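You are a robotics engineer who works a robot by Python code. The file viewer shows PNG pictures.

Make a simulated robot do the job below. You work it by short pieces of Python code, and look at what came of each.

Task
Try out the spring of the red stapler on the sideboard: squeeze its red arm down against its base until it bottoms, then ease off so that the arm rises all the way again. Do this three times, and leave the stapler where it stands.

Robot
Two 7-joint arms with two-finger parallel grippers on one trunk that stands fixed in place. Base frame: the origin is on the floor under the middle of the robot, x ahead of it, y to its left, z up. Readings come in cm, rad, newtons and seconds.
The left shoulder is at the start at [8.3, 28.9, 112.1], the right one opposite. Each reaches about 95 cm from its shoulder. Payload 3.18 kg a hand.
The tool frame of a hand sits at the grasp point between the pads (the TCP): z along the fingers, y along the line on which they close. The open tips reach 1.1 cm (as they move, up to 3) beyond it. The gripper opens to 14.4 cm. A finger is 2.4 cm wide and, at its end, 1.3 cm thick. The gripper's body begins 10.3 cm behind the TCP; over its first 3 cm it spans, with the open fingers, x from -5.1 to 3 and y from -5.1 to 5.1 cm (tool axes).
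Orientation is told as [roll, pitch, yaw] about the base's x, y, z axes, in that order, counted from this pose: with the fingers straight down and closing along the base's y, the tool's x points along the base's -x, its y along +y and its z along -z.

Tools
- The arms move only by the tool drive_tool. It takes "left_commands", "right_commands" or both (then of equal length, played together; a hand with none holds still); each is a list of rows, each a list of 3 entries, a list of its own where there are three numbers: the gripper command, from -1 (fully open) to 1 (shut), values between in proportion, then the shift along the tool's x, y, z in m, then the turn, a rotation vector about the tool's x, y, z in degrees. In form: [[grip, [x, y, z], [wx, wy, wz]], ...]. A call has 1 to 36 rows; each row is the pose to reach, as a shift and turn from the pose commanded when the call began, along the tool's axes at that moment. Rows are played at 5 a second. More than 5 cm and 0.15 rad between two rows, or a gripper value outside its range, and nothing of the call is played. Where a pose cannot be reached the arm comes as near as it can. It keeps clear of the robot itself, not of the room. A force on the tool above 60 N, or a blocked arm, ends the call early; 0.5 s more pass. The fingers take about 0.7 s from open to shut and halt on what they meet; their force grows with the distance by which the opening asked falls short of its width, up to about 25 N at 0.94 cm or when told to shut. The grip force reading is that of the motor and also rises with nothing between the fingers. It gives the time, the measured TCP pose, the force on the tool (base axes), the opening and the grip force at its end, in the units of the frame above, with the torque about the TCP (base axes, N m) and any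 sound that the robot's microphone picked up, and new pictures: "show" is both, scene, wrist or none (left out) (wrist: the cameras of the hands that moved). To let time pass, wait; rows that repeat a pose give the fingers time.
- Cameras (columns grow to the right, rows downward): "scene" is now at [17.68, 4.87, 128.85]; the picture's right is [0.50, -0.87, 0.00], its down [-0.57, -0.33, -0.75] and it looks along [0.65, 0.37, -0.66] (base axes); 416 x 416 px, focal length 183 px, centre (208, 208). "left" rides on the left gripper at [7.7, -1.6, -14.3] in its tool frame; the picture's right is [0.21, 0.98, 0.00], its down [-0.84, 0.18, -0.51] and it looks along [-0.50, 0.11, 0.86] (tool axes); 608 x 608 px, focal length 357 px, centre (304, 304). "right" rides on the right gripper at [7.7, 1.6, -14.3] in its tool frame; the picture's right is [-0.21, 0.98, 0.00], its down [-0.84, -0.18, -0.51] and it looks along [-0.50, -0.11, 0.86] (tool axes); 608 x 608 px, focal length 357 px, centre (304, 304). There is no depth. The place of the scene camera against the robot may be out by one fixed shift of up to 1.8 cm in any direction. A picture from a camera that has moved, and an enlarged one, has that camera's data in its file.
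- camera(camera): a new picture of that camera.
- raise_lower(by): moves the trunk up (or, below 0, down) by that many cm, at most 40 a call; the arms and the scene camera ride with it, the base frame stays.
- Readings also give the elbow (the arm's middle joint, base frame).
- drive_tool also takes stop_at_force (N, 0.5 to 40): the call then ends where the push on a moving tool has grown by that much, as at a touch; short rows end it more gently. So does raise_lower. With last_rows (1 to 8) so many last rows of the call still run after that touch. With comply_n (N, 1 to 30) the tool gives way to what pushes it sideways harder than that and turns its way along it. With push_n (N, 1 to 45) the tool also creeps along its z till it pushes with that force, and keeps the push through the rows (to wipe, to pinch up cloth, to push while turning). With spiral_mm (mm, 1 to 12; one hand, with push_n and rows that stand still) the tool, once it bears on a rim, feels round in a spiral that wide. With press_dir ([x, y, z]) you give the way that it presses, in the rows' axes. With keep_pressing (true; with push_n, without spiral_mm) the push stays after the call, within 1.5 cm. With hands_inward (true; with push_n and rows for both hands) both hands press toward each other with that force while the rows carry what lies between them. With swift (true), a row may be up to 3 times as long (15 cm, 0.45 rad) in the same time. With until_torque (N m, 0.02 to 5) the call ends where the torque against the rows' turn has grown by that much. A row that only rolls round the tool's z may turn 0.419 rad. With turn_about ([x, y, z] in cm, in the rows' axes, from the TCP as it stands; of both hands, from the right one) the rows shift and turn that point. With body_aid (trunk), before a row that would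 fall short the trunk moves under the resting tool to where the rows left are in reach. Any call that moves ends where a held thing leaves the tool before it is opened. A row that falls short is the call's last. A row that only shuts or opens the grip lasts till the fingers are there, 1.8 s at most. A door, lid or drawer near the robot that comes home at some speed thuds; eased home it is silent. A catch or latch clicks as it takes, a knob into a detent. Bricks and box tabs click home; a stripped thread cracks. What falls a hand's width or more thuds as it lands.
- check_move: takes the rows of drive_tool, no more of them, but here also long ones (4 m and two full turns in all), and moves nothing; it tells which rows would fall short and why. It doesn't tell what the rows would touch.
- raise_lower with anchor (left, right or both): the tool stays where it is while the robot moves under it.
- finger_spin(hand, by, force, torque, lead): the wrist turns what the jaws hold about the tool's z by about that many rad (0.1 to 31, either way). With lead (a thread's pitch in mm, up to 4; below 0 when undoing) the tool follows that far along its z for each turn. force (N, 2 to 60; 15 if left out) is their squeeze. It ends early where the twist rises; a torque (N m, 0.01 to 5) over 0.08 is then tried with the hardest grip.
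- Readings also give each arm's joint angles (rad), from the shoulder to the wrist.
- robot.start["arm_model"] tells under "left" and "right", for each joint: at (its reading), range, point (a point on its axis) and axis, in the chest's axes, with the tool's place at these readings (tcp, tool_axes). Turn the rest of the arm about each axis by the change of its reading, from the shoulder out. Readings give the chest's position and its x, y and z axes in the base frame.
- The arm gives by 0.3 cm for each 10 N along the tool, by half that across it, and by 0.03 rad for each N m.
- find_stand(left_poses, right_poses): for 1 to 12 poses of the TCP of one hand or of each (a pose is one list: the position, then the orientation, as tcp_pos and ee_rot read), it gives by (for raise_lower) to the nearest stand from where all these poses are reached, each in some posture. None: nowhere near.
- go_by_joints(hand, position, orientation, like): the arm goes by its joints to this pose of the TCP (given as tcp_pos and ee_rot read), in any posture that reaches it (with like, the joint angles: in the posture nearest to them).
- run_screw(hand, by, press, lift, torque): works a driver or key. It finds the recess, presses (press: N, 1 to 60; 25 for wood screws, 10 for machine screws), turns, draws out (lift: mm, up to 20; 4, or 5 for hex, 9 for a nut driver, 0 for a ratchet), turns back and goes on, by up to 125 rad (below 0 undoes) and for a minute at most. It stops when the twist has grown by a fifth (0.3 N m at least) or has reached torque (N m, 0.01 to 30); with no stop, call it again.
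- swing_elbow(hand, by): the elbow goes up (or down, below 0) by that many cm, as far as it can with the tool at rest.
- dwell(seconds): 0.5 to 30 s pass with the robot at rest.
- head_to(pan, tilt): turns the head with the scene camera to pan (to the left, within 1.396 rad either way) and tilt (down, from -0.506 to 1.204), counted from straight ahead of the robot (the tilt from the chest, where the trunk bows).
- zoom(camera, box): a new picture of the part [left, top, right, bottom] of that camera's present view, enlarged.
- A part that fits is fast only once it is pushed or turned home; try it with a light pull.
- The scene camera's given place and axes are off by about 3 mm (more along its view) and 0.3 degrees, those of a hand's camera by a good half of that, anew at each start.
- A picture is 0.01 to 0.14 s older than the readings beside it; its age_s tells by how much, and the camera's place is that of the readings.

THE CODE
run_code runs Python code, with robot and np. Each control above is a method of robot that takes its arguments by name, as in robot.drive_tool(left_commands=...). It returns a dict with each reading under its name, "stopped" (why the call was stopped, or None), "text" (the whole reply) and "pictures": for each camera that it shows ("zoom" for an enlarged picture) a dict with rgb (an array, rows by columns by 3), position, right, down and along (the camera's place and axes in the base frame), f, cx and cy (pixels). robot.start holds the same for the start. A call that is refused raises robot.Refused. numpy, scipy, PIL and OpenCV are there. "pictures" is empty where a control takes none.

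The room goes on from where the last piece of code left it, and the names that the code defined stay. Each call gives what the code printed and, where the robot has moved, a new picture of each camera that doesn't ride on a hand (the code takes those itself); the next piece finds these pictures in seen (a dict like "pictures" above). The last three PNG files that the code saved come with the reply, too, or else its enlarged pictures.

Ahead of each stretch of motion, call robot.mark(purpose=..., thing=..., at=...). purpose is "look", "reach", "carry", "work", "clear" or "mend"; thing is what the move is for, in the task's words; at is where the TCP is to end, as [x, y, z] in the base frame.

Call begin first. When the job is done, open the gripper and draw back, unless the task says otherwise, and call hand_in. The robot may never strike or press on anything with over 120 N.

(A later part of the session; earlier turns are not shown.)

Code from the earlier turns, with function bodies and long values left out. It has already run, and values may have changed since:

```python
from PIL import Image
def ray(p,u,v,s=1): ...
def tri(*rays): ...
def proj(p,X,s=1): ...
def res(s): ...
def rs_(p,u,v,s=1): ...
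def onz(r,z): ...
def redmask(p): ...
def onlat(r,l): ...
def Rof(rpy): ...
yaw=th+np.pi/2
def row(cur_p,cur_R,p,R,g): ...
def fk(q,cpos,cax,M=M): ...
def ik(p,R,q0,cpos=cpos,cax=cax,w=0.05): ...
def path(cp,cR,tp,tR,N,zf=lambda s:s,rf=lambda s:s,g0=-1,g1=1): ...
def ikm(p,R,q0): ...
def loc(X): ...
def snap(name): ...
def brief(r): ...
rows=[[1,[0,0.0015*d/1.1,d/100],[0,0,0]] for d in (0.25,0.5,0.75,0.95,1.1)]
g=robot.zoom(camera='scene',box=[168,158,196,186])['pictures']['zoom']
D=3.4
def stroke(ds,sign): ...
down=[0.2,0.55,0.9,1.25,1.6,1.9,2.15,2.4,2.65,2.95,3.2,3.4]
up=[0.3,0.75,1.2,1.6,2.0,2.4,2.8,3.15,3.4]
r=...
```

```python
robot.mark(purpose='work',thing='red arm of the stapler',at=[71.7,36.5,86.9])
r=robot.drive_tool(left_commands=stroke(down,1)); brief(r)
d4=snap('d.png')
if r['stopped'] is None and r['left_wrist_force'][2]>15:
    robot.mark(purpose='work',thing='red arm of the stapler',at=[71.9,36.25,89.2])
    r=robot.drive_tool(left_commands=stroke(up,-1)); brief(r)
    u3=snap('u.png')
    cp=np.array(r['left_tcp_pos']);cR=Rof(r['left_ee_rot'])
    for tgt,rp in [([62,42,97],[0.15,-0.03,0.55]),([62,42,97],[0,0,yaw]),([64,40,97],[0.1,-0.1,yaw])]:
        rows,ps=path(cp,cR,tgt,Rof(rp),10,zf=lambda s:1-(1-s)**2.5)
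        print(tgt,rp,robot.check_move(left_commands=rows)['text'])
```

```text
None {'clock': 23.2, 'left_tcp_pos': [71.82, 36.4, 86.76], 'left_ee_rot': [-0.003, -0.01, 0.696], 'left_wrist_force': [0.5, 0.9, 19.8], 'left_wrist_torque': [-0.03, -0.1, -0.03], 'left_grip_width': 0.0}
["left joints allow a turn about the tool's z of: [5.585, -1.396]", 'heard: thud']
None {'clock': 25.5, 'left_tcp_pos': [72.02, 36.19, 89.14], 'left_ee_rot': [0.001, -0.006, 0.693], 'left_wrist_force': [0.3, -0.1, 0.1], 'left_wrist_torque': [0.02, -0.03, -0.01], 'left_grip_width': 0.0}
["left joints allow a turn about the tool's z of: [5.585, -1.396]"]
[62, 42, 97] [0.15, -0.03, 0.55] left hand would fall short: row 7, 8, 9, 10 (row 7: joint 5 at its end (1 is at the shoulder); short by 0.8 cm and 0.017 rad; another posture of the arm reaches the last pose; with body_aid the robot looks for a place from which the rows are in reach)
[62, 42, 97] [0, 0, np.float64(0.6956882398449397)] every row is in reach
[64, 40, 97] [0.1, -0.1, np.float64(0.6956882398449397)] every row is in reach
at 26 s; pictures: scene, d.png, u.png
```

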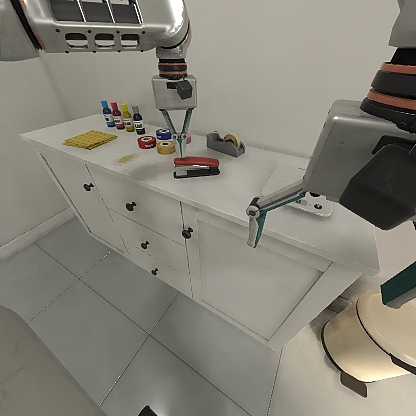

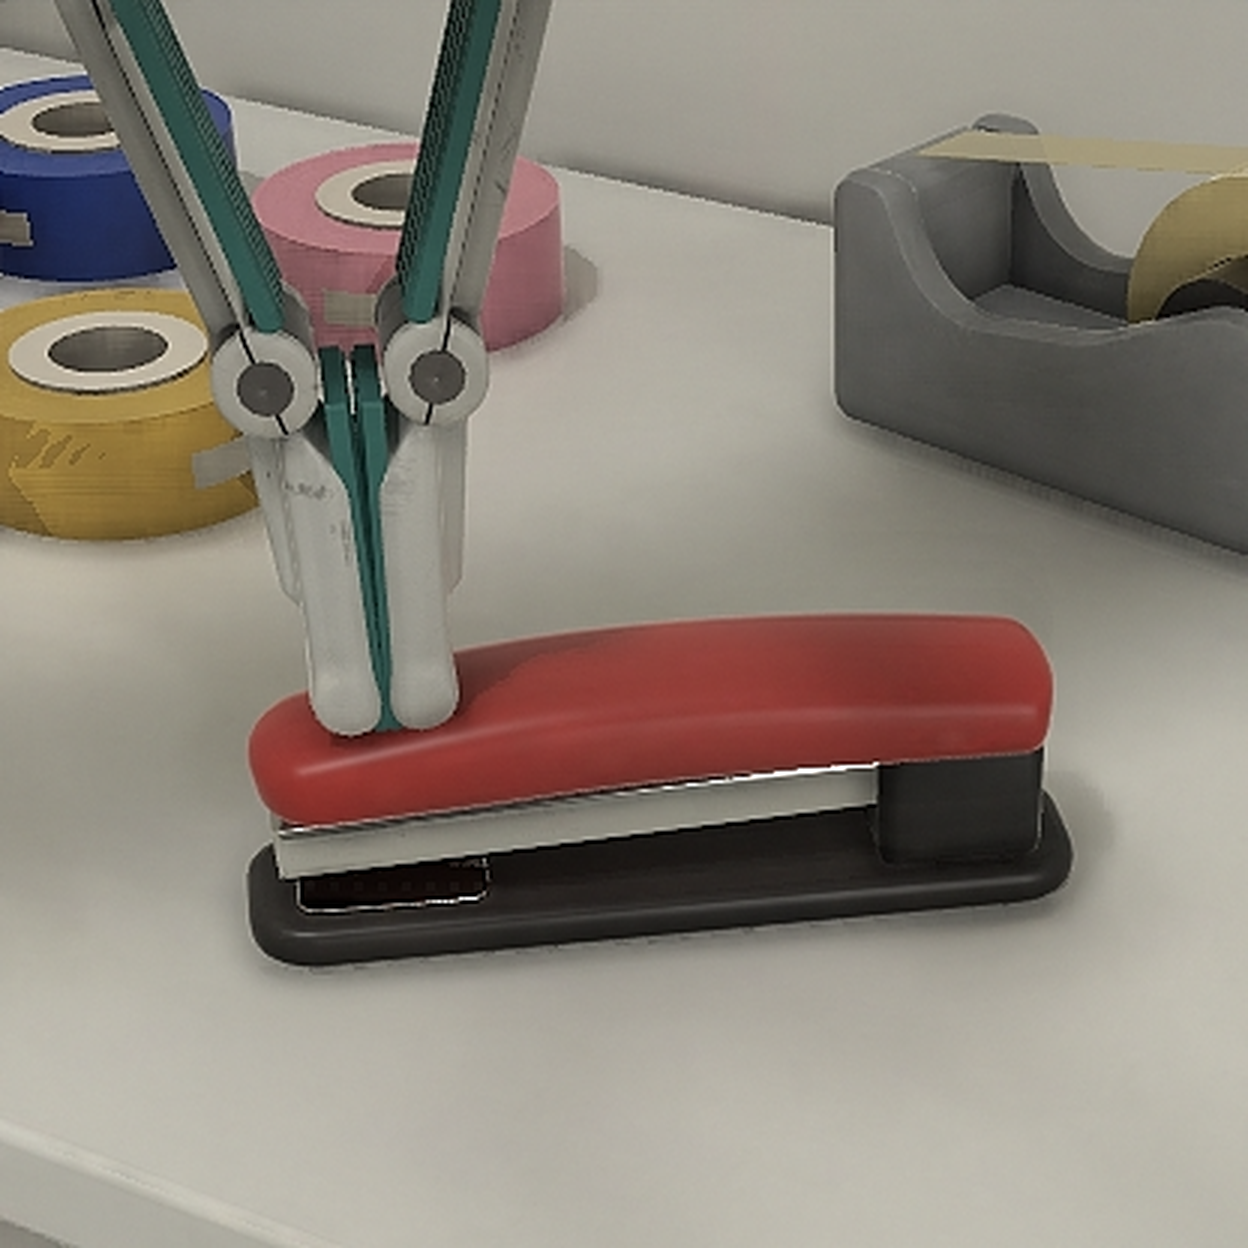

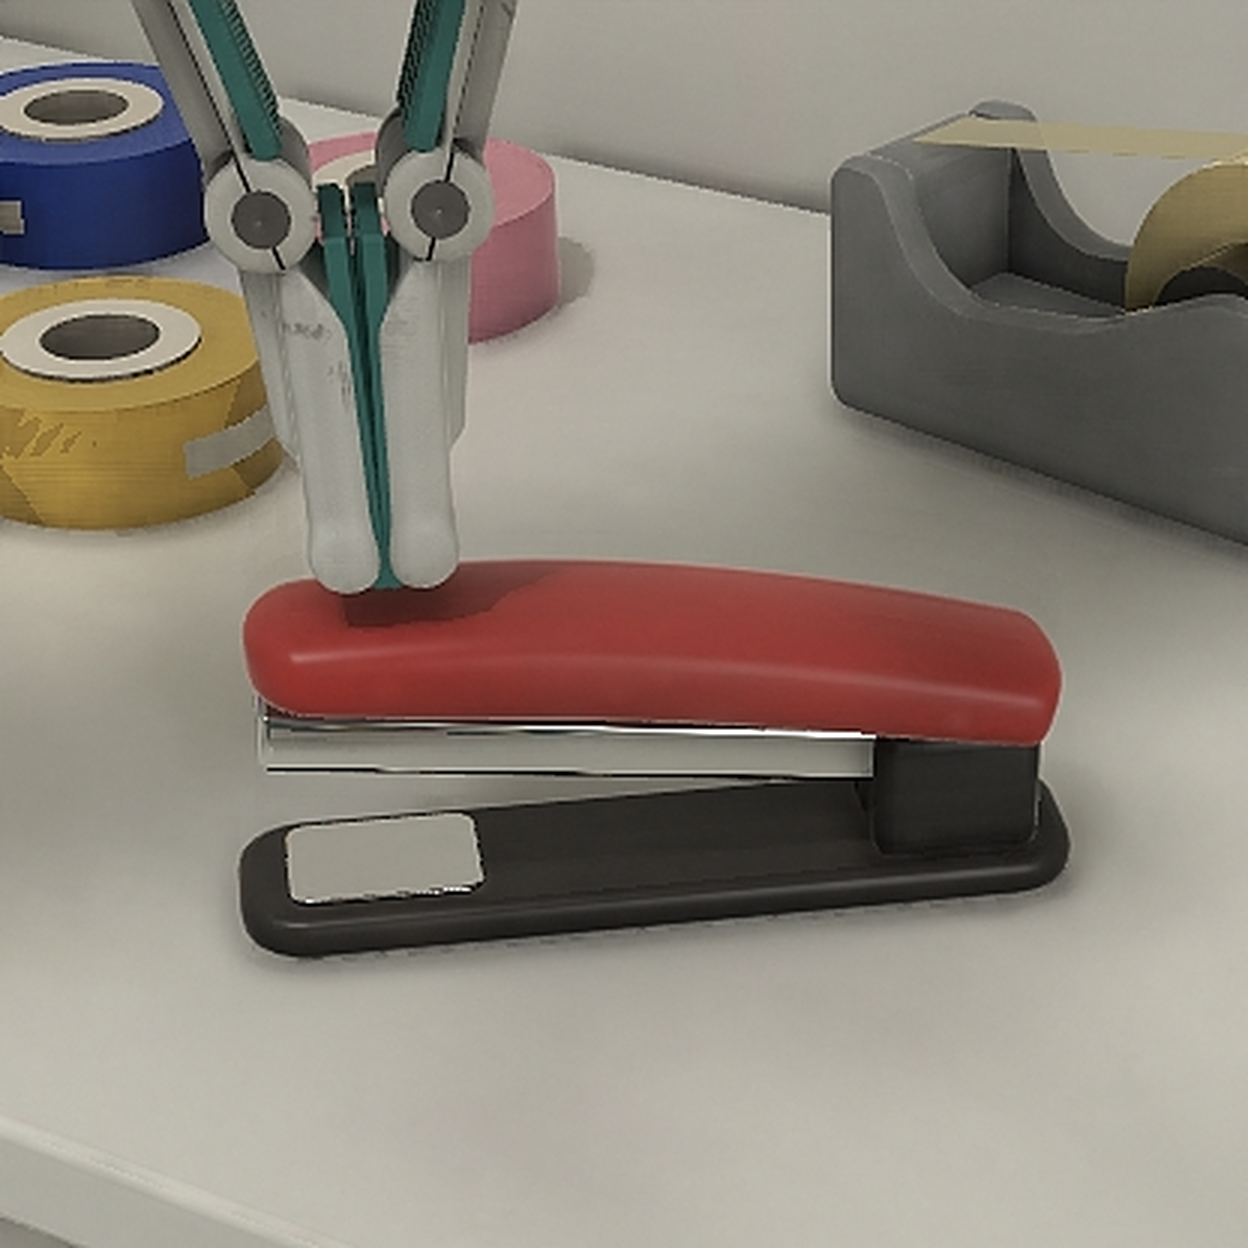

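```python
rows,ps=path(cp,cR,[62,42,97],Rof([0,0,yaw]),10,zf=lambda s:1-(1-s)**2.5)
for rw,gv in zip(rows,[1,1,0.8,0.4,0,-0.4,-0.8,-1,-1,-1]): rw[0]=gv
robot.mark(purpose='clear',thing='red stapler',at=[62,42,97])
r=robot.drive_tool(left_commands=rows); brief(r)
f=snap('z.png')
w=robot.zoom(camera='scene',box=[50,60,270,280])['pictures']['zoom']
Image.fromarray(w['rgb']).resize((832,832),Image.LANCZOS).save('w.png')
```

```text
None {'clock': 28.3, 'left_tcp_pos': [62.97, 41.75, 97.03], 'left_ee_rot': [-0.003, 0.002, 0.703], 'left_wrist_force': [-0.4, 0.0, 0.9], 'left_wrist_torque': [0.0, 0.03, -0.01], 'left_grip_width': 14.39}
['left hand out of reach, approached as far as the arm can: row 9 (row 9: joint 5 at its end (1 is at the shoulder); short by 0.7 cm and 0.0 rad)', "left joints allow a turn about the tool's z of: [5.061, -1.047]"]
at 28 s; pictures: scene, z.png, w.png
```

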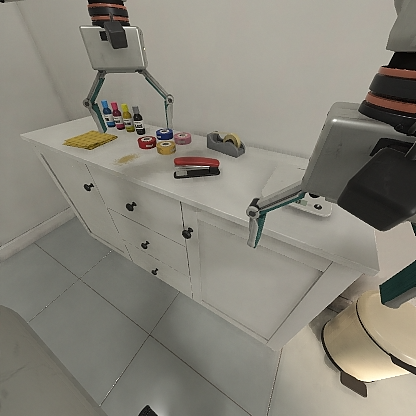

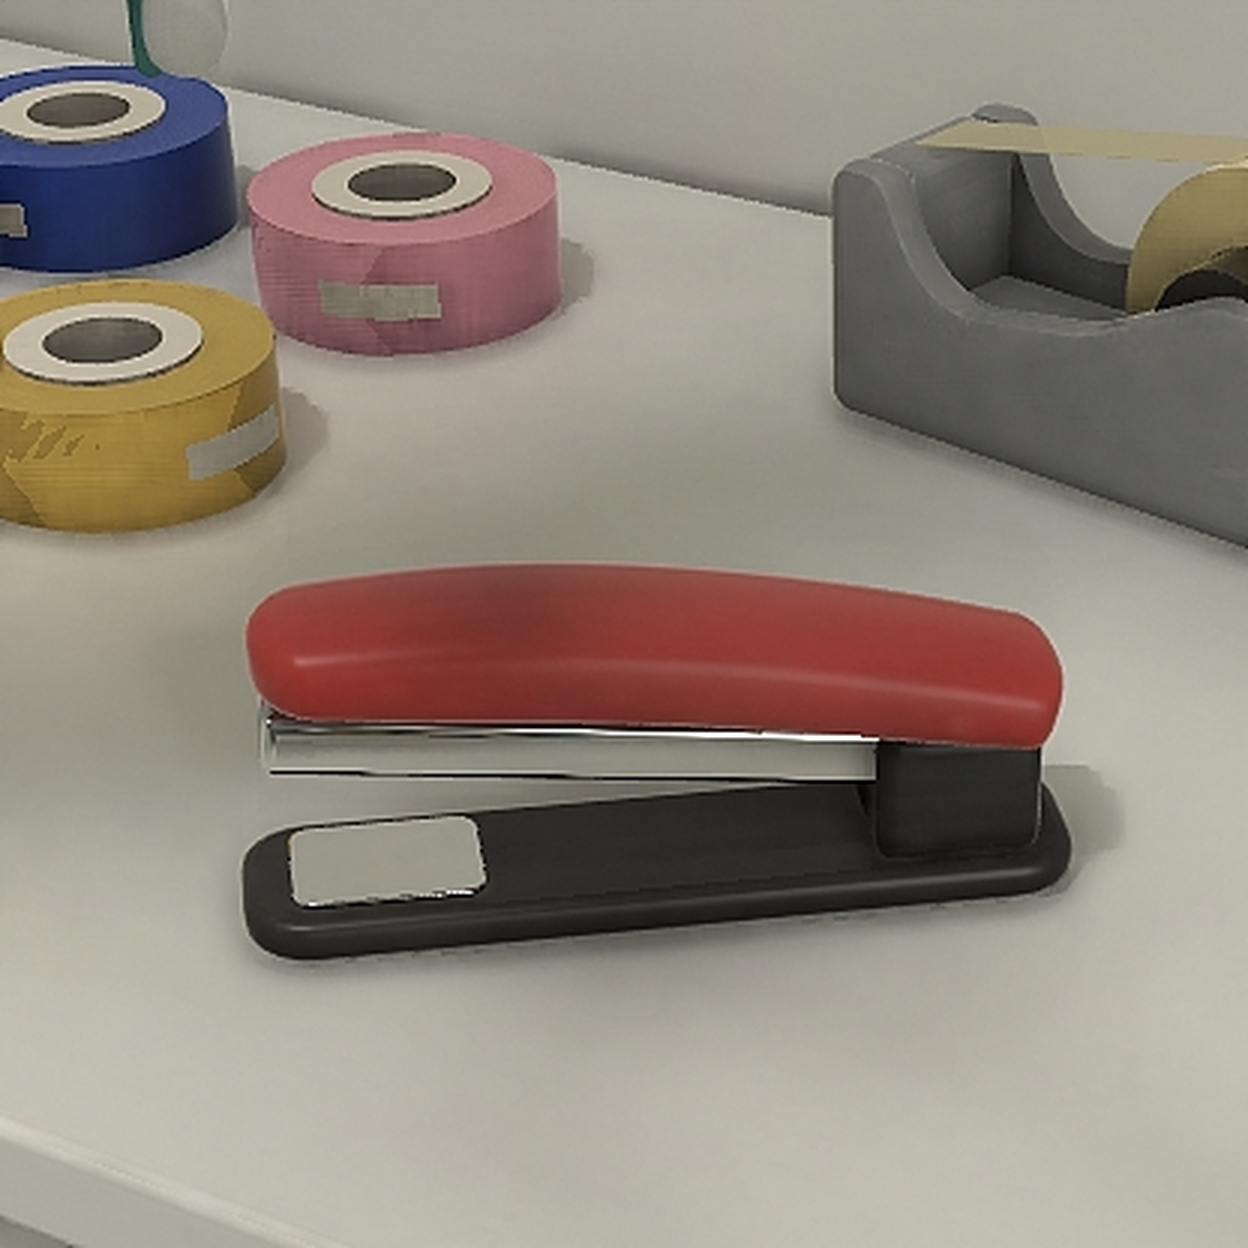

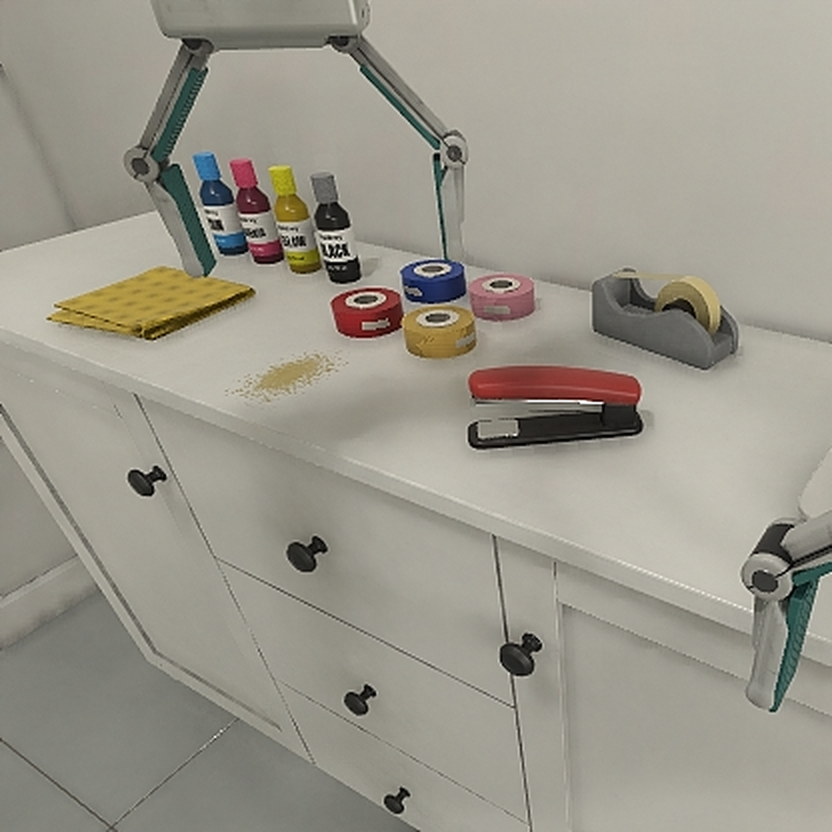

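Request:
hand_in()

```text
Handed in.
```

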